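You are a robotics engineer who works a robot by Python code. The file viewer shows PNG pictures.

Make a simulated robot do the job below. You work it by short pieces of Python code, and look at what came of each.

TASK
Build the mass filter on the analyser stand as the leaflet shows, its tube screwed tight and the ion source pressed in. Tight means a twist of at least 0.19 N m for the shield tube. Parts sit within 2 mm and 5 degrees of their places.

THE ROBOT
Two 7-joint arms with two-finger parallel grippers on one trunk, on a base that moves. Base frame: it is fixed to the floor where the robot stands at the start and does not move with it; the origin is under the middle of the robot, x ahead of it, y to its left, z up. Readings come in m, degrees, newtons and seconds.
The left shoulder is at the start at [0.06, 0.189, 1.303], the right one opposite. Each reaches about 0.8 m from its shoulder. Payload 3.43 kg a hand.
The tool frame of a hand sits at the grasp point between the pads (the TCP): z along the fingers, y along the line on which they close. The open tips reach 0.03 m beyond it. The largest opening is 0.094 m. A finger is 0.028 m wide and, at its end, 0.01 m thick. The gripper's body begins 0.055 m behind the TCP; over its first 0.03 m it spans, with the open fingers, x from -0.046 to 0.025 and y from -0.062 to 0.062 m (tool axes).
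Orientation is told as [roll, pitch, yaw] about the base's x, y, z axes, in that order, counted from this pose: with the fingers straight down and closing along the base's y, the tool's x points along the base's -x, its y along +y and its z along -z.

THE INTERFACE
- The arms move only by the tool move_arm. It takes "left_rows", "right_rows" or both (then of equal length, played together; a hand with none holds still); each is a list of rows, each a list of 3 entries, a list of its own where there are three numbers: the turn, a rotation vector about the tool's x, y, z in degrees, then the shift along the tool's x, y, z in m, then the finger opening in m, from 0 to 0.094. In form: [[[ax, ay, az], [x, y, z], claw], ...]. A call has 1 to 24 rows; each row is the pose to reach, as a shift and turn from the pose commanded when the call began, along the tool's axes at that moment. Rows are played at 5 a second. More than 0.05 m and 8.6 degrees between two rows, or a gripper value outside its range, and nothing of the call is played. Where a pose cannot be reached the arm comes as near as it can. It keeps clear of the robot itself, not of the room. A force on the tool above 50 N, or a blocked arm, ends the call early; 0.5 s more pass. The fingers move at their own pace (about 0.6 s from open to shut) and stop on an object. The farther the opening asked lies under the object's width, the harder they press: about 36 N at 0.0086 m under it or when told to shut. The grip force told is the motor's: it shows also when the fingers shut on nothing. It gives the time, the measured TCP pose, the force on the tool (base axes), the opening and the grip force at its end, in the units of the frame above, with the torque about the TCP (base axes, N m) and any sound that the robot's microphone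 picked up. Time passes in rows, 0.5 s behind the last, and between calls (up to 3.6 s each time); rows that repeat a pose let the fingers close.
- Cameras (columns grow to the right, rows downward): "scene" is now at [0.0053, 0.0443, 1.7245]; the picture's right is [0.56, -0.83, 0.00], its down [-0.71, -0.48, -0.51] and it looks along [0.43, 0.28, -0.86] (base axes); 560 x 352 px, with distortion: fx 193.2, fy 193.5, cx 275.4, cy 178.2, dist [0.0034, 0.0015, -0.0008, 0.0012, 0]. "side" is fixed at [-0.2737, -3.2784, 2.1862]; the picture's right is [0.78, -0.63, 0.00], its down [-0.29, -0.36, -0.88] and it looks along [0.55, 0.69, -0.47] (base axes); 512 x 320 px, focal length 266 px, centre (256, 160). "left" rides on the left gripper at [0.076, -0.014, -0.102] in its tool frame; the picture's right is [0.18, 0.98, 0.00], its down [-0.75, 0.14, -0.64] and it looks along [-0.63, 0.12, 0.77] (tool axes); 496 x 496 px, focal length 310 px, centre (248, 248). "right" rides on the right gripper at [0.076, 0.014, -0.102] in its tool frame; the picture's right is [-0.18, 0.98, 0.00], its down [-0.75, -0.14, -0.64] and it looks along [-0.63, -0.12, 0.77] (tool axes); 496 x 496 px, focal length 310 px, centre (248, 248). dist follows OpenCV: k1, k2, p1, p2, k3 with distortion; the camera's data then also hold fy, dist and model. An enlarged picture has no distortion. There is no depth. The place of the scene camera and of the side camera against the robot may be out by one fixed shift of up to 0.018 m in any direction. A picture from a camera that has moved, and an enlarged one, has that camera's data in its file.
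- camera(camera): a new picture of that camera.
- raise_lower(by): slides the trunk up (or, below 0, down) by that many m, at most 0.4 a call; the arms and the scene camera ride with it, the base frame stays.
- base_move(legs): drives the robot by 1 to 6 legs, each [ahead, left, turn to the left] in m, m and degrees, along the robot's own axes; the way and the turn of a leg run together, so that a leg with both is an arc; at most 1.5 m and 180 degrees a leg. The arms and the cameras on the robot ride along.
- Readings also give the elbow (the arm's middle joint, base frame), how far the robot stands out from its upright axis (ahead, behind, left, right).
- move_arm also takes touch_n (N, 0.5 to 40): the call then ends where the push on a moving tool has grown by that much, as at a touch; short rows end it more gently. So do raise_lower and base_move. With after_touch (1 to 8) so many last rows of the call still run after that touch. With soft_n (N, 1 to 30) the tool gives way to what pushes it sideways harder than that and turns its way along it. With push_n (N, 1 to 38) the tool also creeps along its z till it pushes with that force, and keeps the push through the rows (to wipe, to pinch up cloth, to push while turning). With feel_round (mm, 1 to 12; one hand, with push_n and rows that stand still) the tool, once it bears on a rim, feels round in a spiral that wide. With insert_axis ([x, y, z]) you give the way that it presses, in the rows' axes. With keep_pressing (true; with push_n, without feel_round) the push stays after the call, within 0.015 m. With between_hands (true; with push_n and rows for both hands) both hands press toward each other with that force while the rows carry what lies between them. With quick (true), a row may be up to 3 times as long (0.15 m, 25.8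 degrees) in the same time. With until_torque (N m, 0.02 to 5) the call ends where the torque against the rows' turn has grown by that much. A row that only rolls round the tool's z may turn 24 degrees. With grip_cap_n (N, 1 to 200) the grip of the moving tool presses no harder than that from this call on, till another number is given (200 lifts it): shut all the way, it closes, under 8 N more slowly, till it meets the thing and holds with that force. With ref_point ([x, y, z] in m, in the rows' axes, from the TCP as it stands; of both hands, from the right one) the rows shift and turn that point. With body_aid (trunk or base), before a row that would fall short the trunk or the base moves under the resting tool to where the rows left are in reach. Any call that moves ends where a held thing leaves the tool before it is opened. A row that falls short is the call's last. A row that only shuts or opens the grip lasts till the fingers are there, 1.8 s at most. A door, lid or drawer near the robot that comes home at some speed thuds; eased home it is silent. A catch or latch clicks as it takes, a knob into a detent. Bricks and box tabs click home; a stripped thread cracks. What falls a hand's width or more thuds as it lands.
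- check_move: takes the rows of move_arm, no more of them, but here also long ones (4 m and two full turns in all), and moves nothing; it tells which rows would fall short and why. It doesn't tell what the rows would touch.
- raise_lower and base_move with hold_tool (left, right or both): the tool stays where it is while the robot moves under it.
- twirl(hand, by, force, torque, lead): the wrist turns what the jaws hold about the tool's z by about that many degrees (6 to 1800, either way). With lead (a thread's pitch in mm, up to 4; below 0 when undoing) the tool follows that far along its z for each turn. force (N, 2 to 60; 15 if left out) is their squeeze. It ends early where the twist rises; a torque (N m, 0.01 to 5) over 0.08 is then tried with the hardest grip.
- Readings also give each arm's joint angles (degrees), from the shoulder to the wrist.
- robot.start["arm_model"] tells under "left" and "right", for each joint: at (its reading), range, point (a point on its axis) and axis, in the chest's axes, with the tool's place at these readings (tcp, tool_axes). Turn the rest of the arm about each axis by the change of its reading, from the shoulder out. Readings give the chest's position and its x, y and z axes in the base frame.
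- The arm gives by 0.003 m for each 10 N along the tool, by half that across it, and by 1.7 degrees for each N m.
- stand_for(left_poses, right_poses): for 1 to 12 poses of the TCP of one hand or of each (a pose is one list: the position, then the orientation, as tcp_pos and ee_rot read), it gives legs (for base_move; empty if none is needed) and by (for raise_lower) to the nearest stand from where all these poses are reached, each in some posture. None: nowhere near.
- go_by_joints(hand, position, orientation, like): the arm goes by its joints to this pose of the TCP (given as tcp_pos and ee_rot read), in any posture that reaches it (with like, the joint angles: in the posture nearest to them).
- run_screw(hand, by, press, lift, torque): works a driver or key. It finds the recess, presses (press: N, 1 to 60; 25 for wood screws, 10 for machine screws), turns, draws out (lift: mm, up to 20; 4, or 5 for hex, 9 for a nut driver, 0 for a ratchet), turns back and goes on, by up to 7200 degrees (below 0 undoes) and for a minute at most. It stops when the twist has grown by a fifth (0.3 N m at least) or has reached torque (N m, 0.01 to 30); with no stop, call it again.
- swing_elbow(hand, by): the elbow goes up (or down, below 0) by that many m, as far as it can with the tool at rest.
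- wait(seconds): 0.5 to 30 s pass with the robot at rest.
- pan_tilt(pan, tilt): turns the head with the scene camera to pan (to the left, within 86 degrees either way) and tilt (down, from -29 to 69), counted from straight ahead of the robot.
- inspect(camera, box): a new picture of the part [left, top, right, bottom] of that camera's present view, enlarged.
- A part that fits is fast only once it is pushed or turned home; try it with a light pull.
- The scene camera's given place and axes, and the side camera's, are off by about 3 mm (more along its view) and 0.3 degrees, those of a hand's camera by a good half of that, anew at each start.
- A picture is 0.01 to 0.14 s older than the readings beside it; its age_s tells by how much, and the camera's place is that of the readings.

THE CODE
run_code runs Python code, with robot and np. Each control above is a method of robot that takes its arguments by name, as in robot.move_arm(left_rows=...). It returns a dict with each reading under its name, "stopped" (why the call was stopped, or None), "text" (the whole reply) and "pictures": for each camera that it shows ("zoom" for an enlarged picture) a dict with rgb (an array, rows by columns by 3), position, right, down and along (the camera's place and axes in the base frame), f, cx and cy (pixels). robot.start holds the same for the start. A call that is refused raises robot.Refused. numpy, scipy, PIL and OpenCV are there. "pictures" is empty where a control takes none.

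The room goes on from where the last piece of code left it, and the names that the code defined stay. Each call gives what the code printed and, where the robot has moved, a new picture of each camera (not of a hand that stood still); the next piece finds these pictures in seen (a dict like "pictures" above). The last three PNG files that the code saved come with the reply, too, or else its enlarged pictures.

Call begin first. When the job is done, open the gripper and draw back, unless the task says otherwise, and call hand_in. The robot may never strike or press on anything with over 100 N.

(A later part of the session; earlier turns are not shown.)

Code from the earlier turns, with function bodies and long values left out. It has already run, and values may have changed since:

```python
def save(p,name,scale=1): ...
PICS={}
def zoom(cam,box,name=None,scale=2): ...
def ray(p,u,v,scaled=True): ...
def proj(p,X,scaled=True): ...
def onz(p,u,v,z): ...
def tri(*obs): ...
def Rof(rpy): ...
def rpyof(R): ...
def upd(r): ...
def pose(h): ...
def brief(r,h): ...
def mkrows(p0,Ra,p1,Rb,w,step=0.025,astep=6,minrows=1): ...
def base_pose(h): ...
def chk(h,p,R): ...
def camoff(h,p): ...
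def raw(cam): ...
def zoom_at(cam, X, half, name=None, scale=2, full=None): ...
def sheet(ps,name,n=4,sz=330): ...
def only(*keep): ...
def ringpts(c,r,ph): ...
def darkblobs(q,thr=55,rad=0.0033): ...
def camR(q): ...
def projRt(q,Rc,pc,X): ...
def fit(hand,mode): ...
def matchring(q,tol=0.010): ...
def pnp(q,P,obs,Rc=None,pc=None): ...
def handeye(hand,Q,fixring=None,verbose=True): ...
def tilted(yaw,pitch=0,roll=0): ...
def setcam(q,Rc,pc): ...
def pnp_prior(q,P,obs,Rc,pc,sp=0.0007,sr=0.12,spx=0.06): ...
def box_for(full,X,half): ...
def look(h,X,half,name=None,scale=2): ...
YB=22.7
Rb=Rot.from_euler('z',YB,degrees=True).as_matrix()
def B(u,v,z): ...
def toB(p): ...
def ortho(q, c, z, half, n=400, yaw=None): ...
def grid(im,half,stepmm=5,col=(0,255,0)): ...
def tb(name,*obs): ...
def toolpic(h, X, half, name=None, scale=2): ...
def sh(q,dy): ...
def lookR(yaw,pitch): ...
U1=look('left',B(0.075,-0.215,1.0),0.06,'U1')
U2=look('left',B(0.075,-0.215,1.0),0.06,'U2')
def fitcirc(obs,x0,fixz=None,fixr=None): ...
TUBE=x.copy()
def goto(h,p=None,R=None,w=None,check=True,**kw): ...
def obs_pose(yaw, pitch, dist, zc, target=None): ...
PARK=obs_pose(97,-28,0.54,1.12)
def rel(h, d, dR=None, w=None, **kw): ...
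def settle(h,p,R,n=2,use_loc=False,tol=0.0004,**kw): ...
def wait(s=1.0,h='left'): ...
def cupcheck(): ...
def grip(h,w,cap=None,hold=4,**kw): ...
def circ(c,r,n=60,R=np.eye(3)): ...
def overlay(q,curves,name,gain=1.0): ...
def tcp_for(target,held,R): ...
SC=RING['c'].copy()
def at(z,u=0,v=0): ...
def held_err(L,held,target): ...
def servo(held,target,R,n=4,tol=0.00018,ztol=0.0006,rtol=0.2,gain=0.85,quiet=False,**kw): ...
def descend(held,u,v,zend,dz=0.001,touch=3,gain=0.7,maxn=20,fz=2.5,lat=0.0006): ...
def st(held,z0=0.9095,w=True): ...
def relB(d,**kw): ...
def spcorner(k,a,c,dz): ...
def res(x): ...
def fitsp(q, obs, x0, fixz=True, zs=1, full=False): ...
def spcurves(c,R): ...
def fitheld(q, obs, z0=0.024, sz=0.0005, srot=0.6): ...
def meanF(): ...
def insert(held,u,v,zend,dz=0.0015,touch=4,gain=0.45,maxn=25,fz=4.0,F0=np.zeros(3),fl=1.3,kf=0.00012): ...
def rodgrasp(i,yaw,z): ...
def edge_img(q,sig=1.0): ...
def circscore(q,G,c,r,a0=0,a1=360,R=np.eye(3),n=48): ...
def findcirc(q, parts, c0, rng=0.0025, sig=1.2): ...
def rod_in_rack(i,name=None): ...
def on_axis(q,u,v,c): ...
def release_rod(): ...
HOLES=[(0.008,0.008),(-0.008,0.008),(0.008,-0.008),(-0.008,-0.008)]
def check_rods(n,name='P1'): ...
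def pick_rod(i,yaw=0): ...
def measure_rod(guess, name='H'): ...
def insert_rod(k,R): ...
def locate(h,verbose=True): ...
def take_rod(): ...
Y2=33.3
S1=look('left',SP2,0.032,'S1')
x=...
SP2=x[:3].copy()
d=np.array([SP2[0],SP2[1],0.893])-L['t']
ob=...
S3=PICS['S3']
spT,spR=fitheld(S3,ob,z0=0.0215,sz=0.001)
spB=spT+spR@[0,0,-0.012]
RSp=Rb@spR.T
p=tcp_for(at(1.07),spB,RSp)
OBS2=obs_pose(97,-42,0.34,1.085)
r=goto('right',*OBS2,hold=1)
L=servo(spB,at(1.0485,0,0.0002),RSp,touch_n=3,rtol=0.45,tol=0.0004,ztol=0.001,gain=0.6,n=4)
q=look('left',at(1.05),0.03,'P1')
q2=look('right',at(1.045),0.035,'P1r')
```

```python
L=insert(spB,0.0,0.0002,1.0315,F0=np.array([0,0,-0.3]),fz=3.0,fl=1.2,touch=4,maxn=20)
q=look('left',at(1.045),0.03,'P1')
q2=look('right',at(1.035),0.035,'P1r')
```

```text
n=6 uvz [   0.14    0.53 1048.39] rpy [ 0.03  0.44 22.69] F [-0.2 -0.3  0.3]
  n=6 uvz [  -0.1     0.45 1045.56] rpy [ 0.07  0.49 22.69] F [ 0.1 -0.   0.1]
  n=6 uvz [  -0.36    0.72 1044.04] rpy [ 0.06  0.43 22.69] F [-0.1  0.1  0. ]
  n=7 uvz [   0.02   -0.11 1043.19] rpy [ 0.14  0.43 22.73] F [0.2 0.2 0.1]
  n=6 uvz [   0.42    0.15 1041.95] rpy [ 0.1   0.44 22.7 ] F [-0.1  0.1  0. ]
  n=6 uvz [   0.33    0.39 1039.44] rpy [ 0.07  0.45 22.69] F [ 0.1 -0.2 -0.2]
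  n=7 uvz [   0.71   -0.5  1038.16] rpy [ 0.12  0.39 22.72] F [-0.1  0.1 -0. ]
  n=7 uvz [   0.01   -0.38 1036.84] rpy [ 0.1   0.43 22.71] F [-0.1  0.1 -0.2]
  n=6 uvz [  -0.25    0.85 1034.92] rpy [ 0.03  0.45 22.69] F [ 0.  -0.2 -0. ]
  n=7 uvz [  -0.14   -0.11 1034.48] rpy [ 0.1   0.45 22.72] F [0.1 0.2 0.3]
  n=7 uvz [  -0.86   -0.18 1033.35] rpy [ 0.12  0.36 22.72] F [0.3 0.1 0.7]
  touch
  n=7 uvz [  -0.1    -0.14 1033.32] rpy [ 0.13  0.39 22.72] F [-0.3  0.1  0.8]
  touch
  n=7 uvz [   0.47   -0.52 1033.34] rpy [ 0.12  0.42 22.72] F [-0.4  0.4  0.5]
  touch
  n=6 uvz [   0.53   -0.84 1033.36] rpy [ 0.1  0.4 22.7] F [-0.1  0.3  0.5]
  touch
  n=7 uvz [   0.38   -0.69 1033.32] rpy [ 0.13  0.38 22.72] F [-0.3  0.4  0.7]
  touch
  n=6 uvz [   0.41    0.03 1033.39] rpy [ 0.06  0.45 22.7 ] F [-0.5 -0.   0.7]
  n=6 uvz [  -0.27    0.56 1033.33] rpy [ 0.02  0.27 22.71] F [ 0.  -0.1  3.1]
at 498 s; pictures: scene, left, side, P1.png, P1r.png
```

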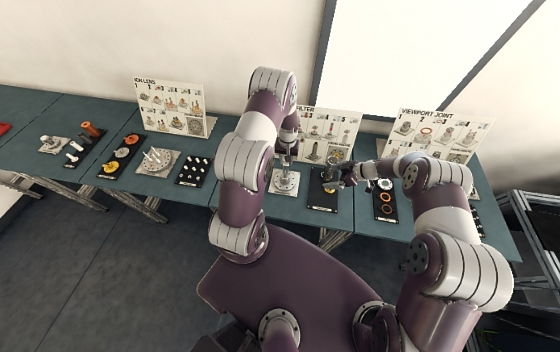

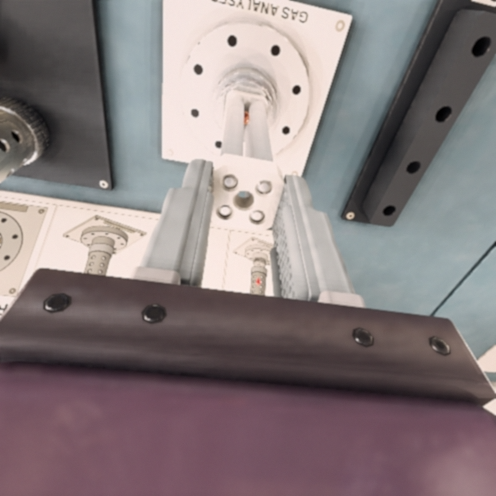

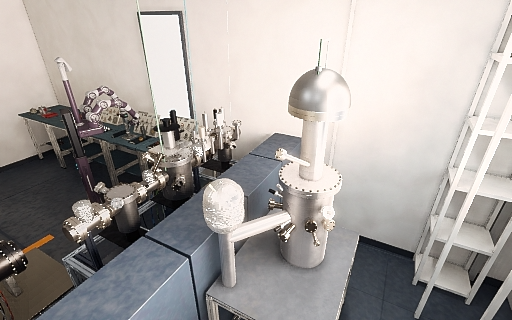

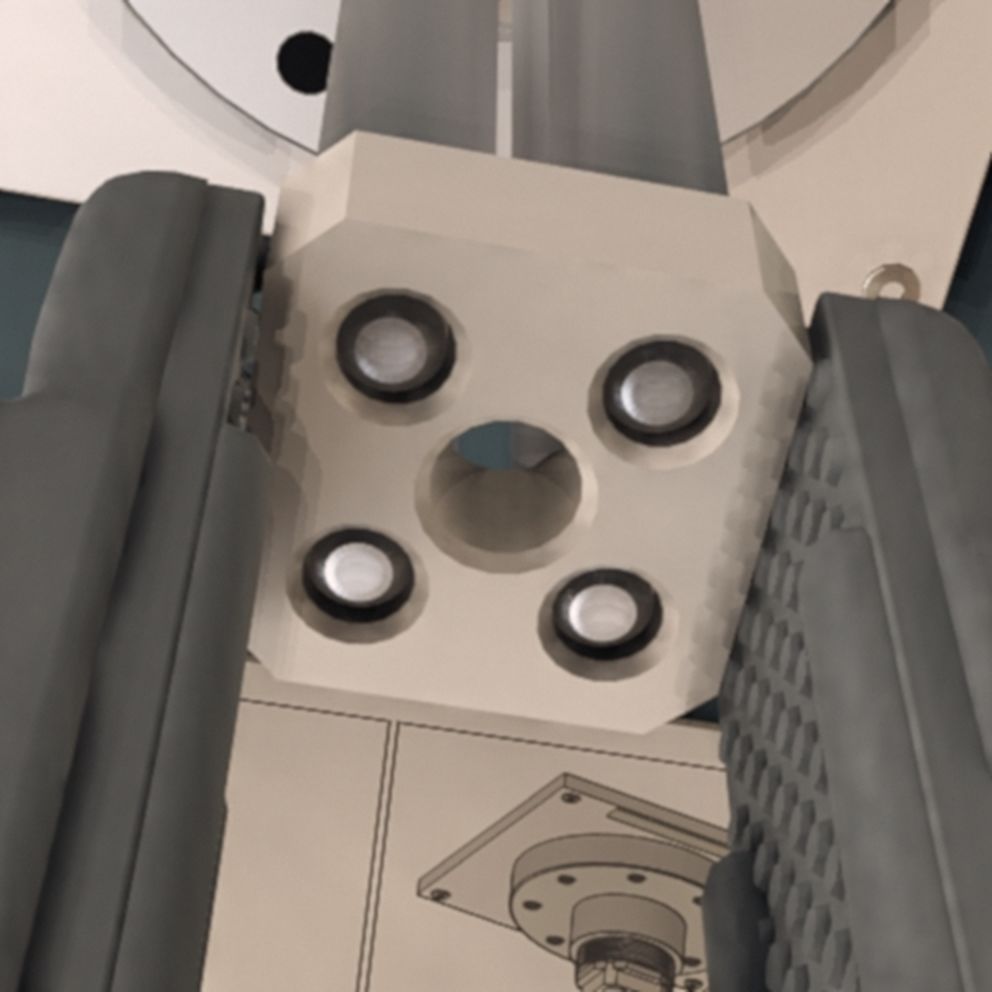

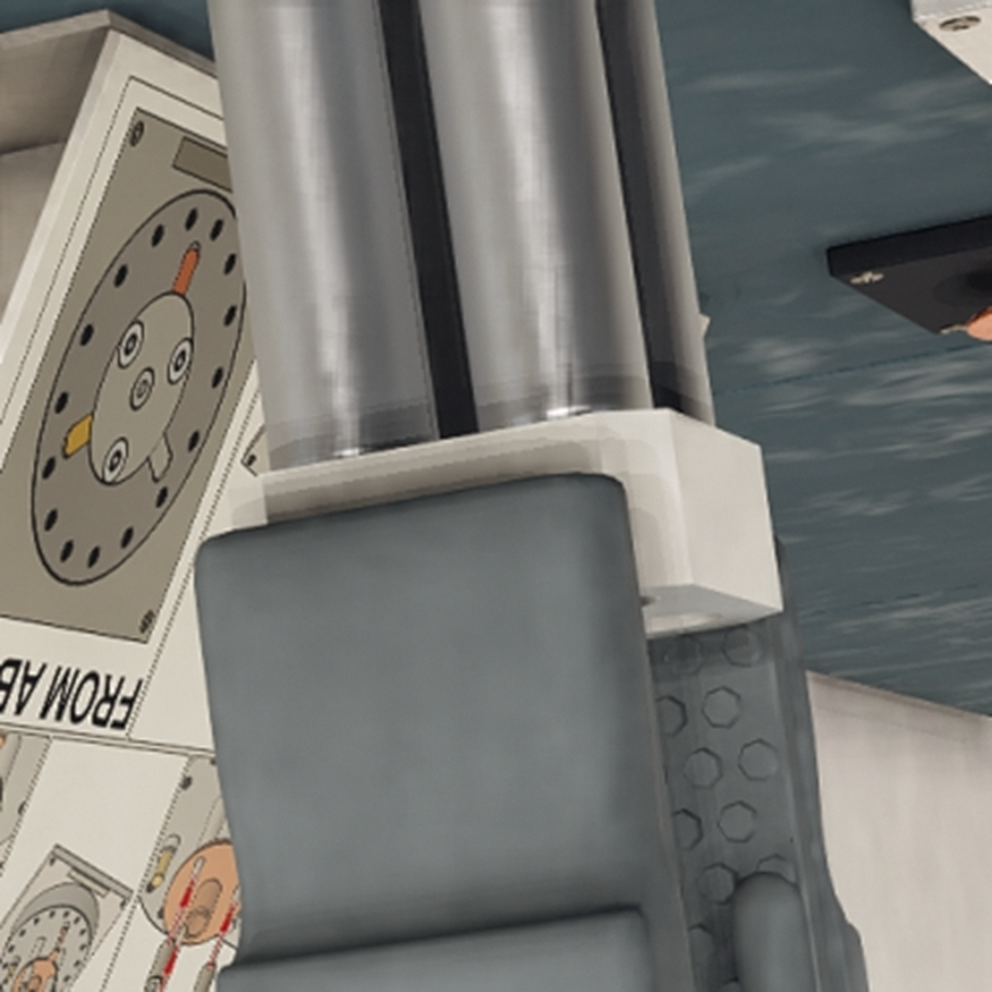

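```python
r=relB([0,0,0.6],step=0.0005,hold=2,verbose=False)
r=grip('left',0.05,hold=5)
r=relB([0,0,28],step=0.004,hold=2,touch_n=3)
r=grip('left',0.07,hold=3)
P3=look('left',at(1.043),0.028,'P3'); overlay(P3,spcurves(at(1.045),Rb),'P3')
P3r=look('right',at(0.98),0.085,'P3r')
TH=look('right',at(0.903),0.032,'TH')
```

```text
t=500.0 left p=[0.4514, 0.2903, 1.0651] rot=[0.1, 0.3, 22.6] F=[-0.3, -0.3, 0.1] T=[-0.02, -0.01, -0.03] w=0.0501 g=0.0 stop=None
t=502.0 left p=[0.4541, 0.2913, 1.0928] rot=[0.1, 0.3, 22.6] F=[0.1, -0.3, -0.2] T=[0.0, 0.01, -0.01] w=0.0501 g=0.0 stop=None
t=503.0 left p=[0.4536, 0.2911, 1.0927] rot=[-0.1, 0.4, 22.7] F=[0.6, -0.1, 0.1] T=[0.01, 0.01, -0.02] w=0.0696 g=0.0 stop=None
 loc left: n=6 e=0.014 tcp=[ 452.2  290.7 1092.9] rpy=[-0.06  0.5  22.7 ] (read [ 453.6  291.1 1092.7])
at 503 s; pictures: scene, left, side, P3.png, P3r.png, TH.png
```

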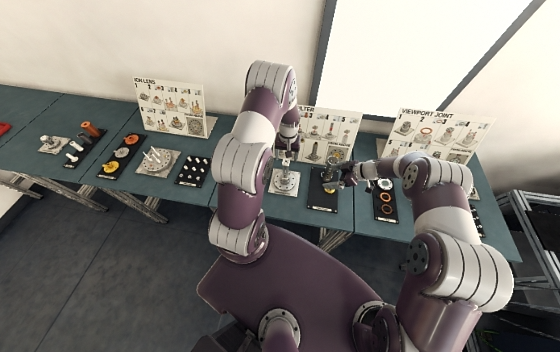

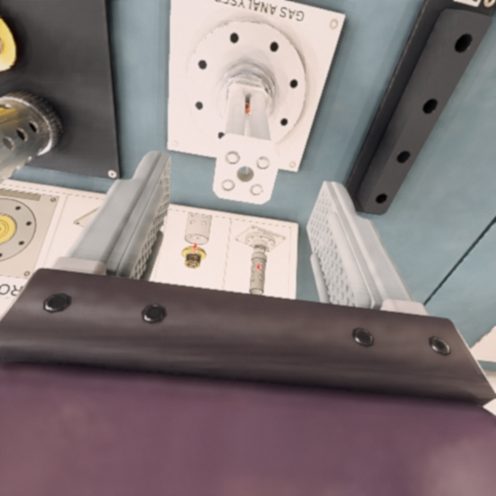

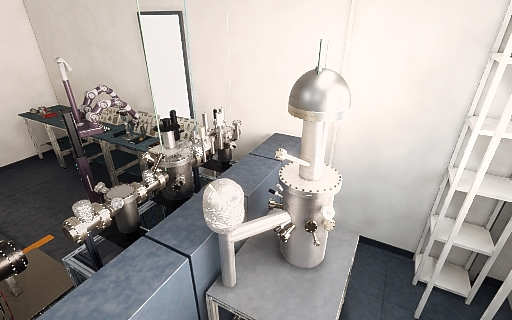

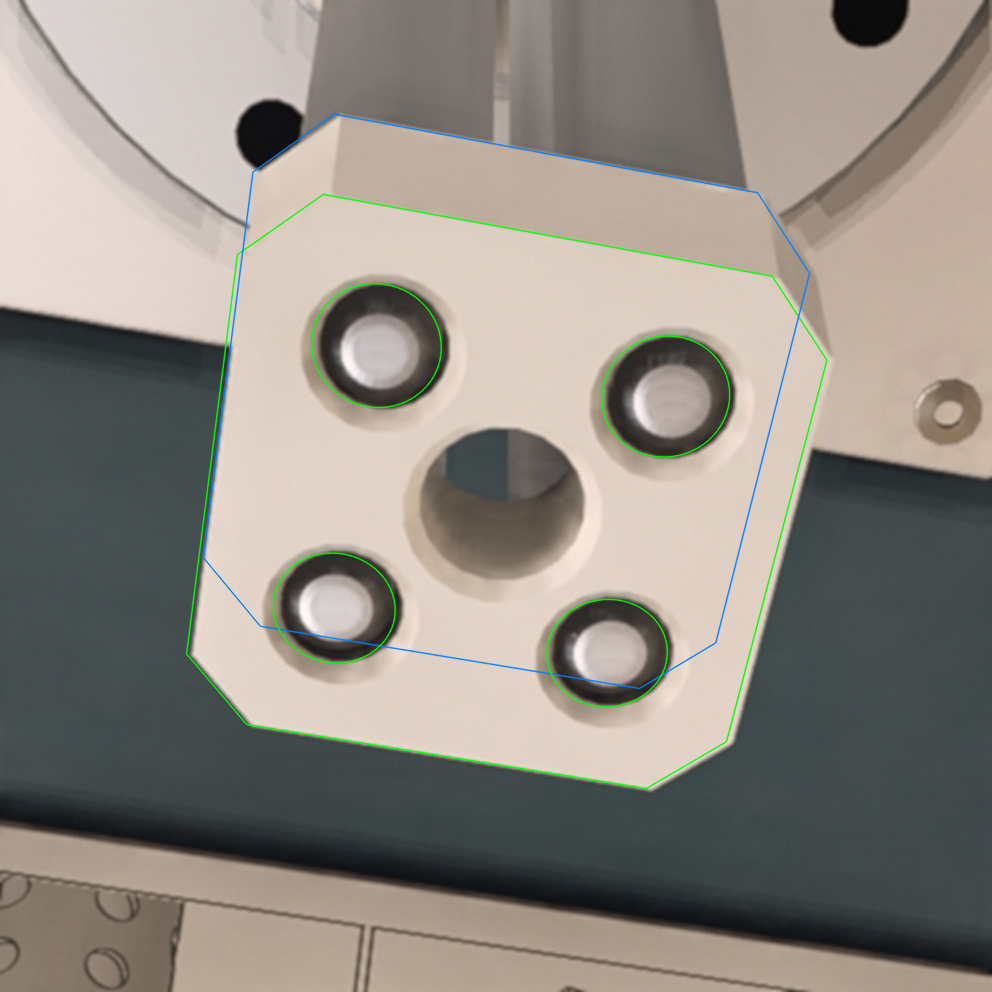

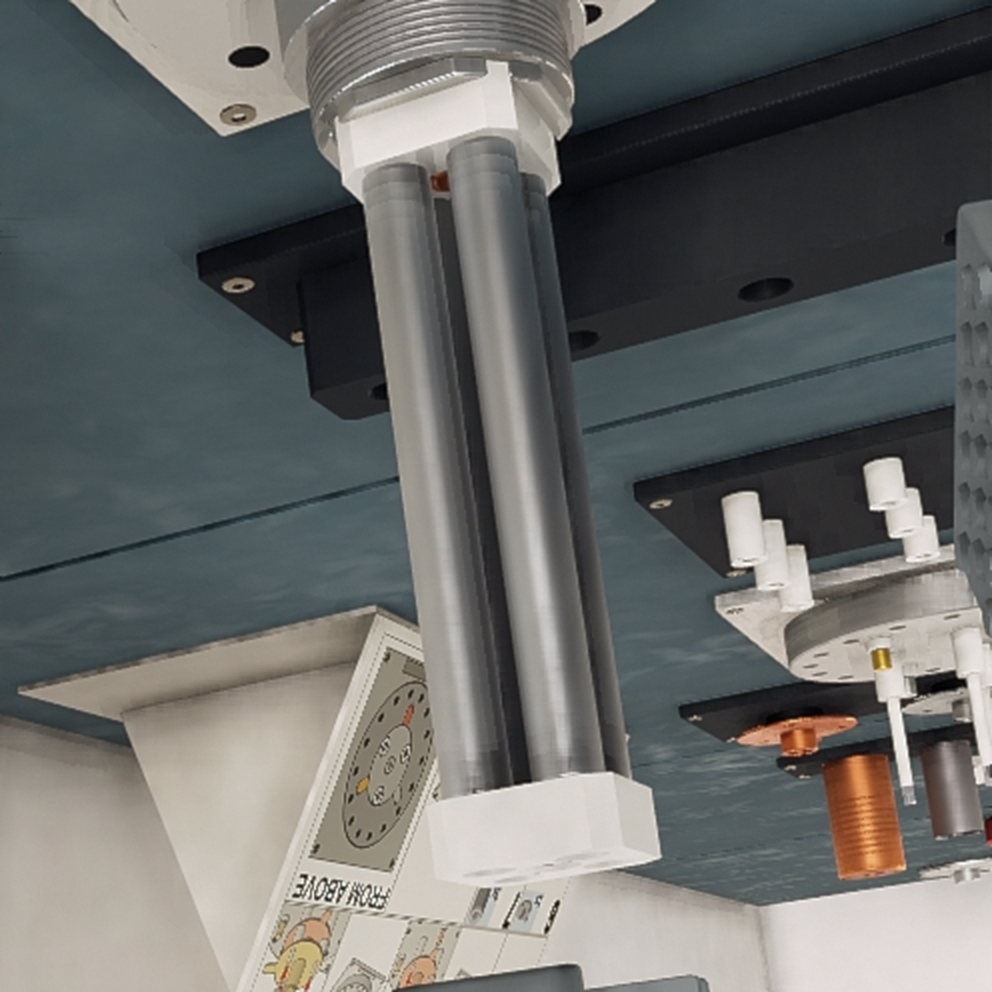

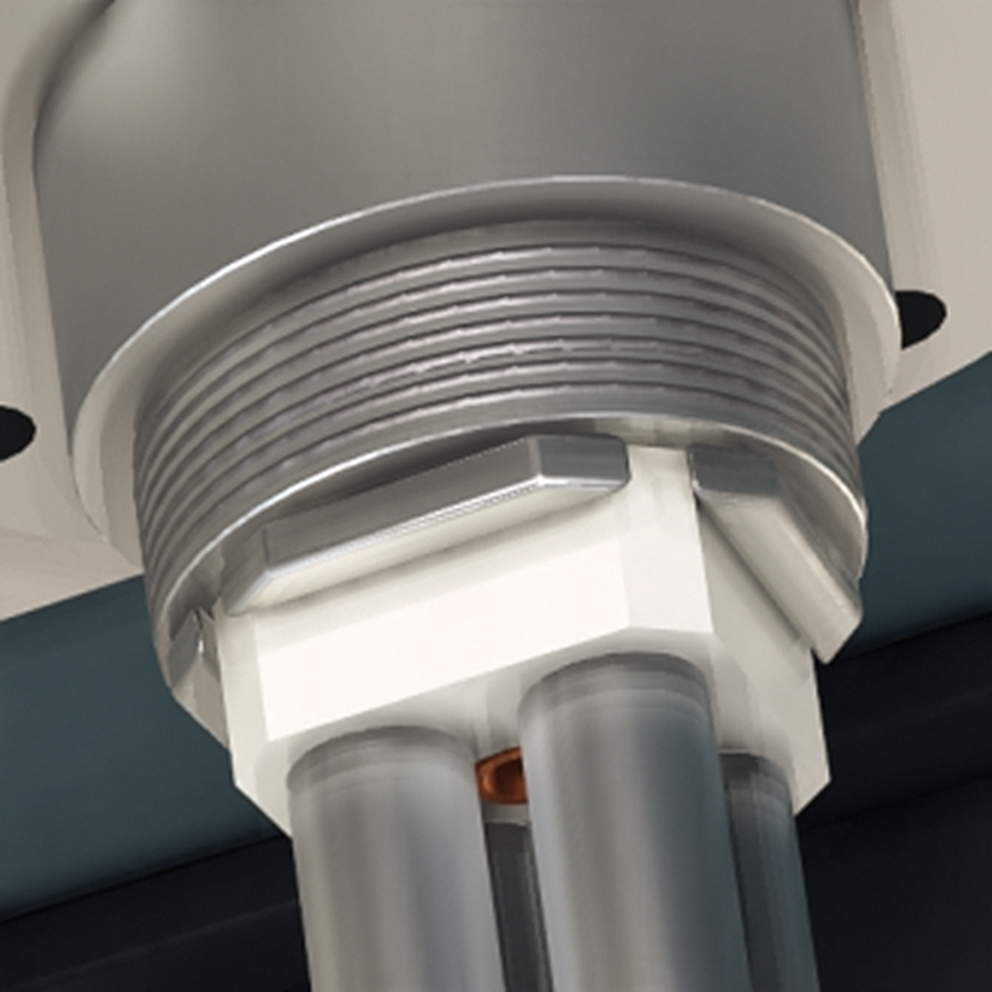

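```python
TH=PICS['TH']
print(fitcirc([(TH,[(75,470),(180,298),(370,205),(570,178),(760,203),(870,270),(900,340)])],[*SC[:2],0.8965,0.026],fixz=0.8965)[0])
def on_cyl(q,u,v,r):
    o,d=ray(q,u,v); oc=(o-SC)[:2]; a=d[:2]@d[:2]; b=oc@d[:2]; c=oc@oc-r*r; s=(-b-np.sqrt(b*b-a*c))/a; return o+s*d
print([round(on_cyl(TH,500,v,0.023)[2]*1000,2) for v in (226,255,278,302,326,350,371,394,424)])
for rr in (0.026,0.0265): print(on_cyl(TH,500,183,rr))
r=goto('right',*PARK,hold=1)
R=tilted(YB)
r=goto('left',B(0.0,-0.05,1.12),R,w=0.08)
r=goto('left',[TUBE[0],TUBE[1],1.10],R)
r=goto('left',[TUBE[0],TUBE[1],1.062],R,hold=3,step=0.01)
U3=look('left',TUBE[:3],0.04,'U3')
U3r=look('right',[TUBE[0],TUBE[1],0.94],0.09,'U3r')
for z in (1.19,1.20,1.21): print(chk('left',B(0,0,z),R))
```

```text
[0.4519 0.2921 0.8965 0.0269]
[np.float64(897.97), np.float64(899.84), np.float64(901.33), np.float64(902.87), np.float64(904.41), np.float64(905.95), np.float64(907.29), np.float64(908.76), np.float64(910.67)]
[0.4519 0.2645 0.897 ]
[0.452  0.264  0.8973]
t=505.5 right p=[0.5145, -0.1329, 1.0652] rot=[0.0, -28.3, 96.8] F=[-0.5, 0.7, 0.5] T=[0.01, 0.02, 0.03] w=0.0942 g=0.1 stop=None
t=507.1 left p=[0.4704, 0.2431, 1.1177] rot=[-0.2, -0.2, 22.8] F=[-0.6, -0.3, 0.3] T=[0.01, 0.0, 0.03] w=0.0797 g=0.0 stop=None
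t=509.3 left p=[0.5954, 0.1187, 1.0987] rot=[-0.1, -0.2, 22.8] F=[1.0, 0.9, 0.3] T=[0.0, -0.02, 0.02] w=0.0797 g=0.1 stop=None
t=510.8 left p=[0.5979, 0.1172, 1.0615] rot=[-0.2, -0.2, 22.8] F=[-0.6, -0.8, 0.6] T=[-0.03, 0.01, 0.01] w=0.0797 g=0.1 stop=None
 loc left: n=2 e=0.006 tcp=[ 597.6  117.1 1061.5] rpy=[-0.2  -0.14 22.75] (read [ 597.9  117.2 1061.5])
every row is in reach
every row is in reach
every row is in reach
at 511 s; pictures: scene, right, left, side, U3.png, U3r.png
```

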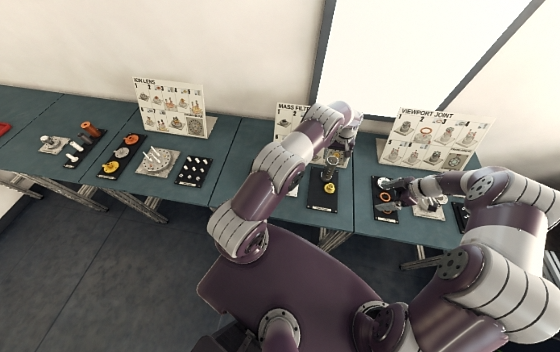

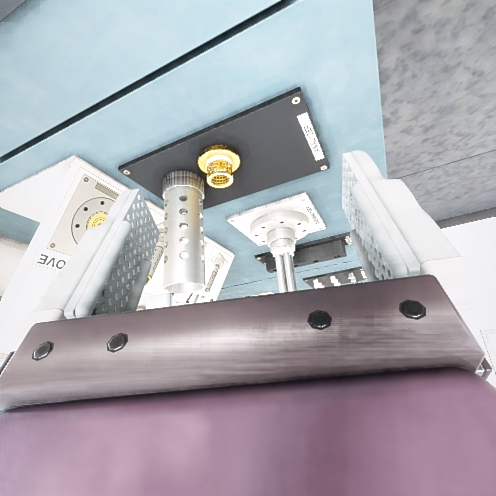

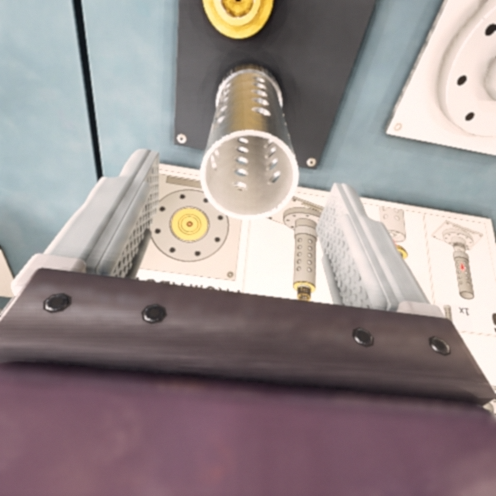

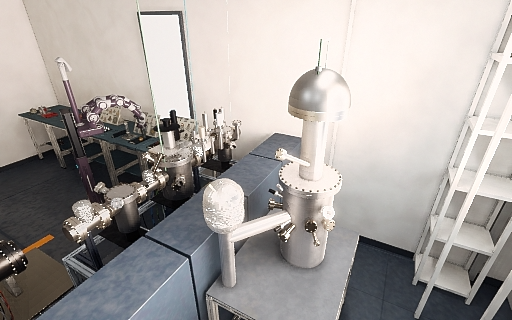

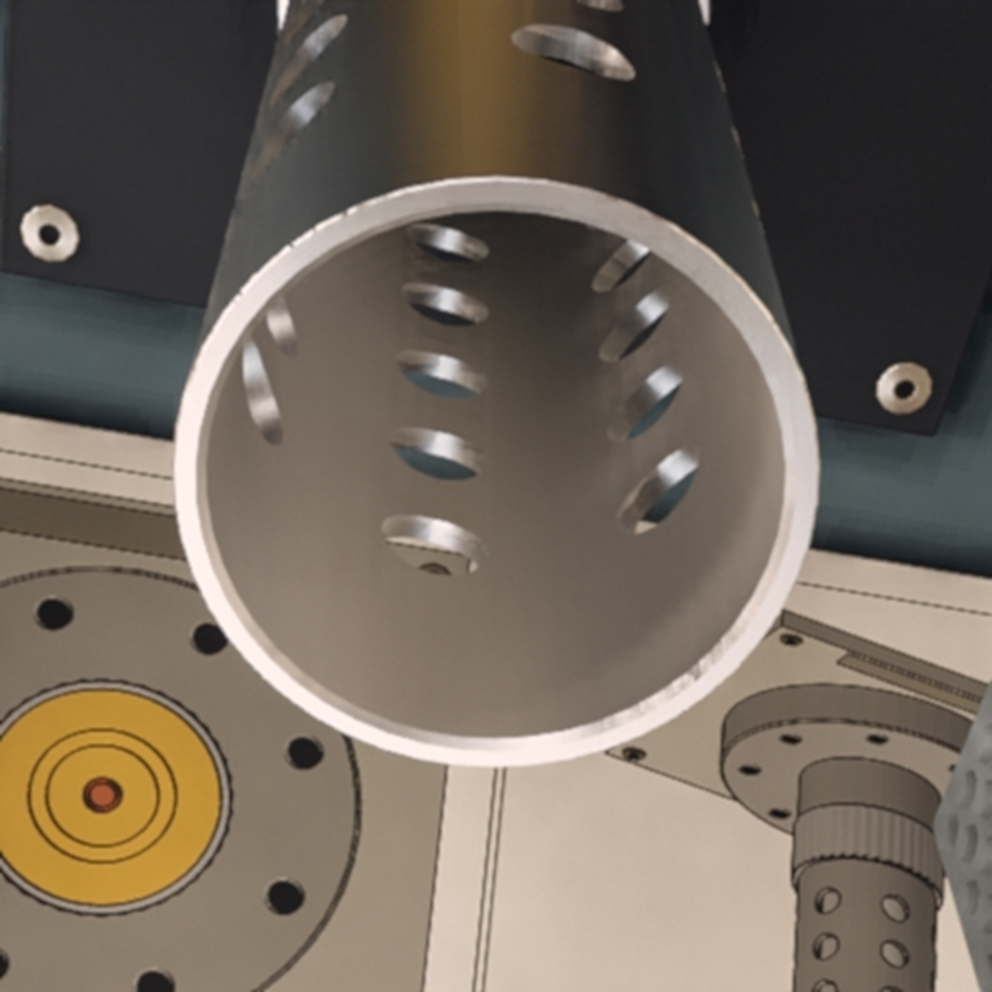

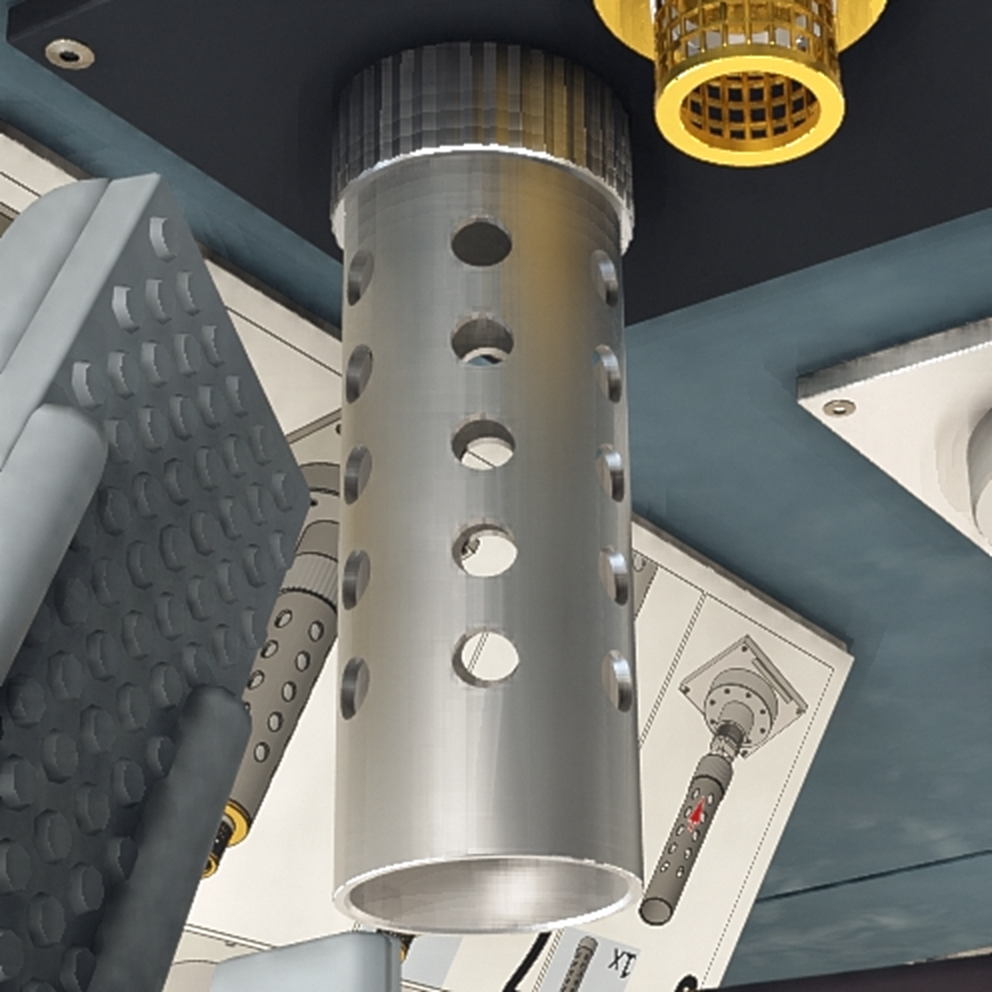

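```python
U3=PICS['U3']
p3=[(174,468),(497,175),(821,475),(492,767),(270,265),(720,258),(722,680),(265,675)]
x,e=fitcirc([(U3,p3),(U1,[(230,482),(420,333),(692,548),(500,698)]),(U2,[(214,522),(432,354),(670,553),(445,719)])],TUBE); print(x,e)
c,s=findcirc(U3,[(0,0.026,0,360)],TUBE[:3],rng=0.002); print(c,s)
for z in (1.012,1.013,1.014,1.015,1.016,1.017):
    c,s=findcirc(U3,[(0,0.026,0,360)],[TUBE[0],TUBE[1],z],rng=0.002); print(c,s)
def tube_in_tool(ztop,name=None,a0=0,a1=360,guess=None):
    L=locate('left'); g=np.array([TUBE[0],TUBE[1],ztop]) if guess is None else guess
    q=look('left',g,0.04); c,s=findcirc(q,[(0,0.026,a0,a1)],g,rng=0.003)
    h=q['R'].T@(c-q['t']); print('  rim centre in tool',h*1000,s)
    if name: overlay(q,[circ(c,0.026)],name)
    return h,q['R']
h,Rm=tube_in_tool(1.015)
r=rel('left',Rm@(h-[0,-0.0002,-0.008]),dR=[0.15,0.1,0],touch_n=4,step=0.005,hold=3)
h,Rm=tube_in_tool(1.015,'U4',a0=YB+70,a1=YB+290)
```

```text
[0.5977 0.1199 1.0155 0.0259] 0.2417343253101854
[0.5982 0.1201 1.0149] 7.514064548181125
[0.5994 0.1203 1.012 ] 4.092218703662966
[0.5988 0.1204 1.013 ] 5.006454696310445
[0.5985 0.1202 1.014 ] 6.784376833887085
[0.5981 0.12   1.015 ] 7.5361739940458365
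[0.5977 0.1198 1.016 ] 6.721807359408499
[0.5974 0.1196 1.017 ] 4.908702889570724
  rim centre in tool [-1.5263  2.6582 46.5111] 7.485975252023036
t=513.8 left p=[0.5987, 0.122, 1.0058] rot=[-0.2, -0.2, 22.8] F=[-0.5, 0.3, -0.1] T=[0.01, 0.0, 0.0] w=0.0797 g=0.1 stop=None
 loc left: n=0 e=0.000 tcp=[ 598.7  122.  1005.8] rpy=[-0.2 -0.2 22.8] (read [ 598.7  122.  1005.8])
  rim centre in tool [ 0.4425 -0.8455 -9.1987] 5.116226889776268
at 514 s; pictures: scene, left, side, U4.png
```

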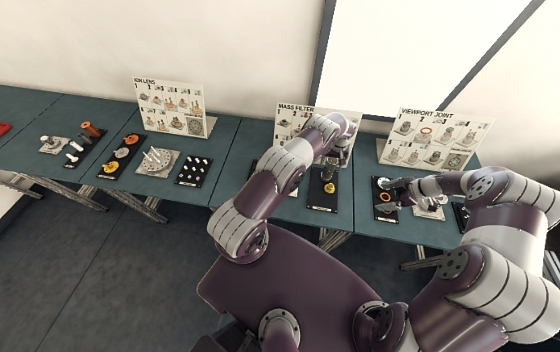

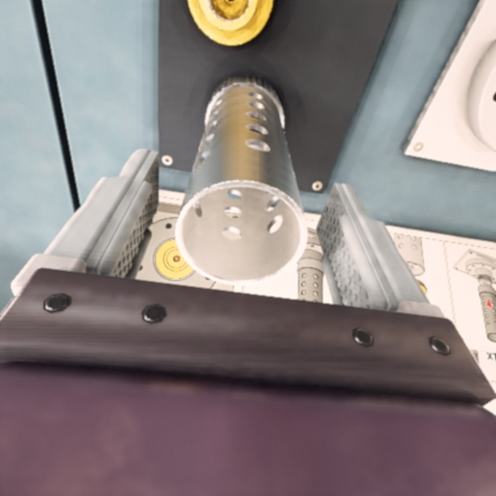

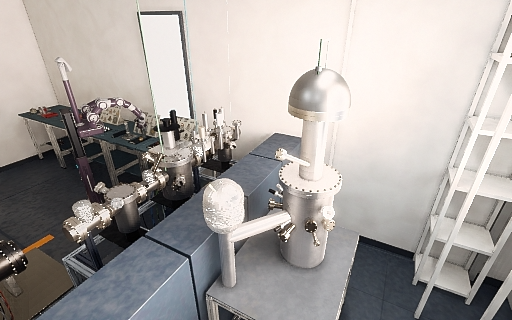

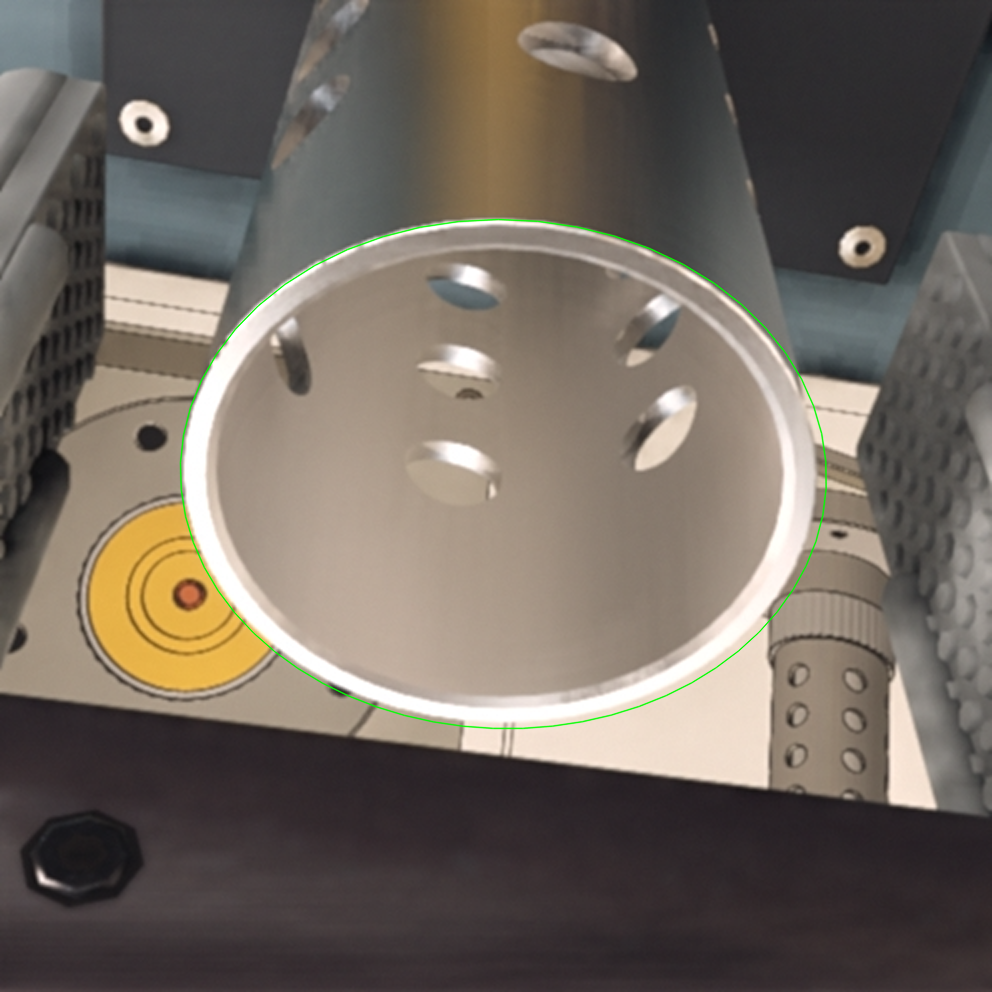

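```python
from scipy.optimize import minimize
def fitrim_tool(guess,r=0.026,half=0.04,name=None,a0=0,a1=360,zr=0.004):
    q=toolpic('left',guess,half); cam=q['position']; best=None
    G=edge_img(q,2.0)
    for dz in np.arange(-zr,zr+1e-9,0.001):
        c0=cam+(guess-cam)*((guess[2]+dz-cam[2])/(guess[2]-cam[2]))
        for dx in np.arange(-0.003,0.0031,0.0004):
            for dy in np.arange(-0.003,0.0031,0.0004):
                c=c0+[dx,dy,0]; s=circscore(q,G,c,r,a0,a1)
                if best is None or s>best[0]: best=(s,c)
    G=edge_img(q,1.0)
    o=minimize(lambda x:-circscore(q,G,x/1000,r,a0,a1,n=120),best[1]*1000,method='Nelder-Mead',options=dict(xatol=0.005,fatol=1e-4,initial_simplex=best[1]*1000+np.vstack([np.zeros(3),np.eye(3)*0.3])))
    c=o.x/1000; print('  rim in tool',c*1000,'score',-o.fun)
    if name: overlay(q,[circ(c,r)],name)
    return c
c=fitrim_tool(np.array([0,-0.001,-0.008]),name='U4')
```

```text
rim in tool [-0.6287 -0.939  -7.2135] score 6.951512428469499
at 514 s; pictures: U4.png
```

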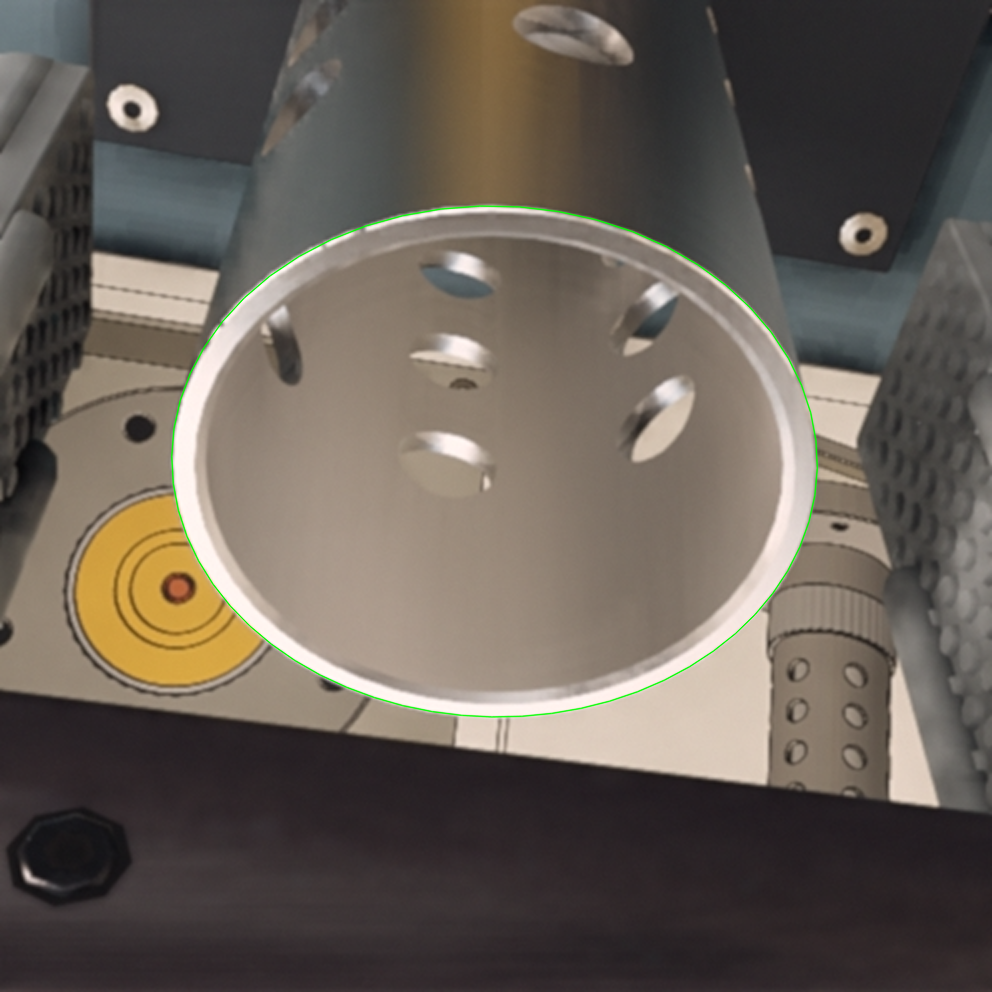

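```python
for k in range(3):
    e=c-[0,-0.0002,c[2]]
    if np.linalg.norm(e)<0.0004: break
    r=rel('left',pose('left')[1]@e*0.6,step=0.002,hold=3,touch_n=4)
    c=fitrim_tool(c-e*0.6,zr=0.002)
r=grip('left',0.0,cap=30,hold=7)
r=wait(0.8)
r=rel('left',[0,0,0.02],step=0.004,hold=2)
r=wait(1.0); print(meanF())
tubeT=fitrim_tool(c,name='U4',zr=0.002)
t,Rl=pose('left')
q=look('right',[TUBE[0],TUBE[1],0.95],0.09,'U3r')
```

```text
t=514.8 left p=[0.5985, 0.1225, 1.0068] rot=[-0.2, -0.2, 22.8] F=[0.4, -0.7, -0.9] T=[0.03, 0.02, -0.04] w=0.0797 g=0.0 stop=None
  rim in tool [ 0.349  -1.1179 -7.3323] score 6.923871358222835
t=515.8 left p=[0.5985, 0.1225, 1.0067] rot=[-0.2, -0.2, 22.8] F=[0.3, 0.4, -0.5] T=[-0.03, -0.02, -0.02] w=0.0797 g=0.1 stop=None
  rim in tool [ 0.3957 -1.0979 -7.3185] score 6.873890517269913
t=516.8 left p=[0.5989, 0.1201, 1.007] rot=[-0.2, -0.2, 22.8] F=[0.3, 0.5, 0.3] T=[-0.02, -0.03, -0.02] w=0.0797 g=0.1 stop=None
  rim in tool [ 0.529  -0.1041 -7.3794] score 6.695293242140826
t=519.2 left p=[0.5984, 0.1197, 1.0068] rot=[0.0, -0.2, 22.7] F=[-1.1, -0.2, -0.8] T=[-0.07, 0.03, 0.02] w=0.0517 g=28.4 stop=None
t=520.0 left p=[0.5984, 0.1197, 1.0068] rot=[0.0, -0.2, 22.7] F=[-2.4, 0.0, 0.9] T=[-0.1, 0.11, -0.03] w=0.0517 g=28.7 stop=None
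t=522.1 left p=[0.5989, 0.1193, 1.0286] rot=[0.1, -0.3, 22.7] F=[1.0, -0.4, -5.3] T=[-0.01, 0.05, -0.01] w=0.0517 g=28.5 stop=None
t=523.1 left p=[0.5991, 0.1193, 1.0288] rot=[0.1, -0.3, 22.7] F=[0.4, 1.2, -5.8] T=[-0.01, -0.03, 0.02] w=0.0517 g=29.4 stop=None
[-0.23  0.05 -5.25]
  rim in tool [-0.3428 -0.1238 -7.5627] score 6.040407583046641
at 523 s; pictures: scene, left, side, U4.png, U3r.png
```

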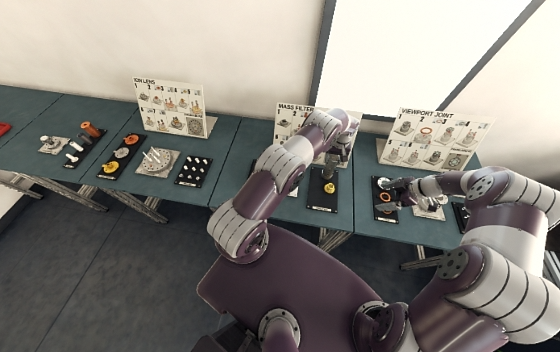

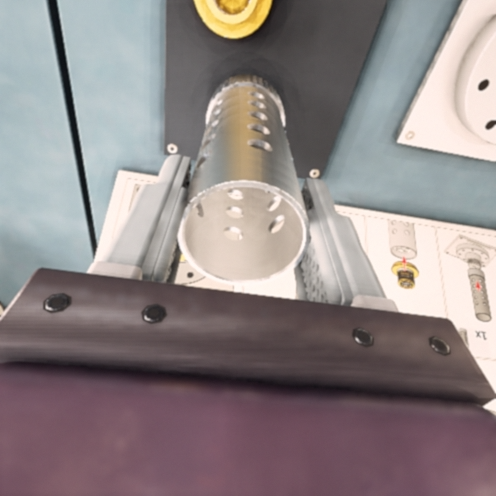

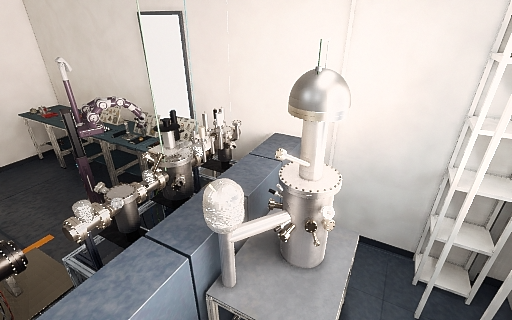

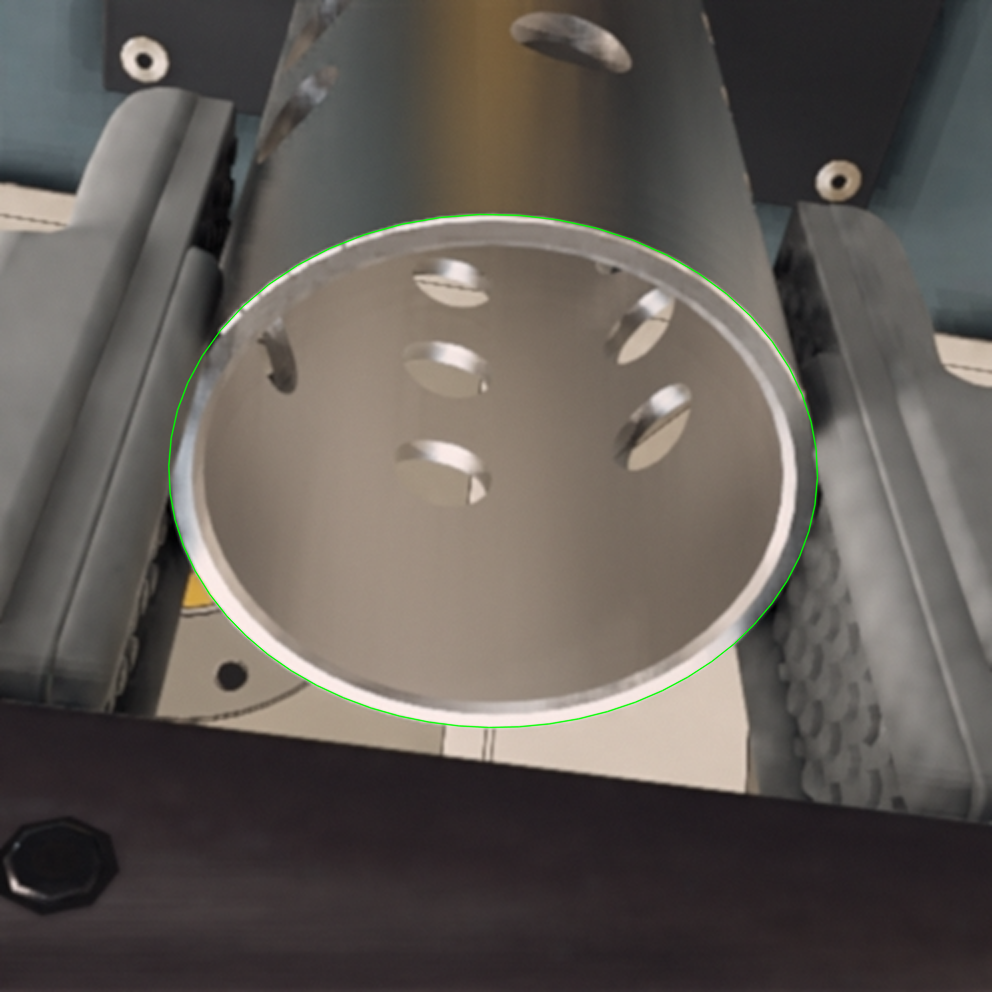

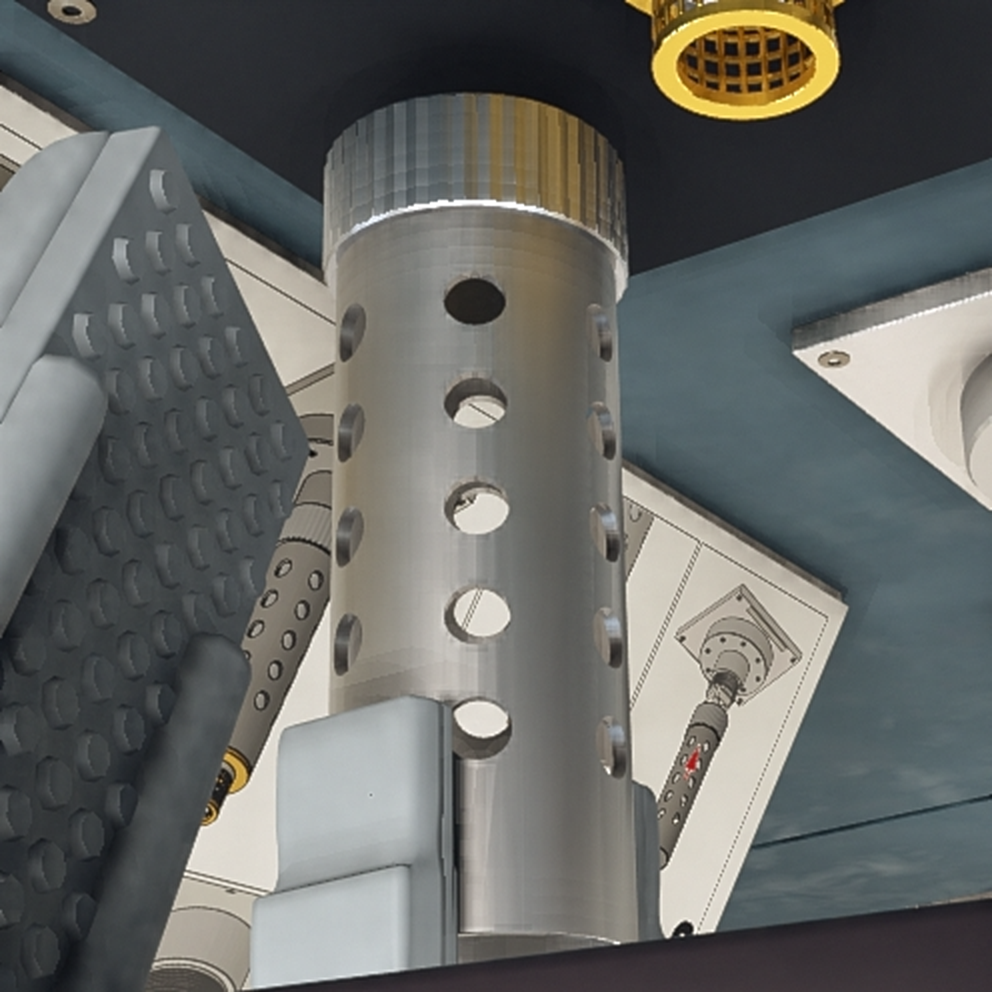

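```python
R=tilted(YB)
r=rel('left',[0,0,0.07],step=0.012)
r=goto('left',B(0.02,-0.15,1.222),R,step=0.015)
r=goto('left',B(0.0,0.0,1.222),R,step=0.012,hold=3)
print(r['left_joint angles'],r['trunk travel left (down, up)'])
r=goto('right',*OBS2,hold=1)
tubeB=np.array([tubeT[0],tubeT[1],tubeT[2]+0.156])
L=locate('left'); Xb=L['t']+L['R']@tubeB; print(toB(Xb)*1000)
A=look('left',Xb,0.05,'A'); Bq=look('right',Xb-[0,0,0.01],0.045,'Bq')
overlay(A,[circ(Xb,0.028),circ(Xb+[0,0,0.024],0.028)],'A'); overlay(Bq,[circ(Xb,0.028),circ(Xb+[0,0,0.024],0.028)]+spcurves(at(1.045),Rb)[:2],'Bq')
```

```text
t=524.9 left p=[0.5991, 0.1212, 1.0973] rot=[0.1, -0.3, 22.7] F=[-0.2, -0.2, -5.3] T=[0.04, -0.02, -0.01] w=0.0517 g=28.5 stop=None
t=527.4 left p=[0.5282, 0.1601, 1.222] rot=[0.1, -0.3, 22.7] F=[0.9, 0.2, -6.3] T=[0.0, 0.01, 0.0] w=0.0517 g=28.5 stop=None
t=530.6 left p=[0.4496, 0.2903, 1.2231] rot=[0.1, -0.3, 22.7] F=[-1.0, -1.0, -5.9] T=[-0.03, 0.02, -0.02] w=0.0517 g=28.0 stop=None
[14.7, 19.0, 17.3, 95.6, -0.1, 47.7, 8.2] [-0.898, 0.092]
t=533.1 right p=[0.4901, 0.0787, 1.0608] rot=[-0.2, -42.0, 97.2] F=[0.0, 0.3, 0.7] T=[-0.04, -0.03, 0.0] w=0.0942 g=0.1 stop=None
 loc left: n=5 e=0.014 tcp=[ 449.6  291.1 1222.5] rpy=[ 0.06 -0.31 22.72] (read [ 449.4  290.7 1223.1])
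[  -0.848     1.4809 1074.1053]
at 533 s; pictures: scene, right, left, side, A.png, Bq.png
```

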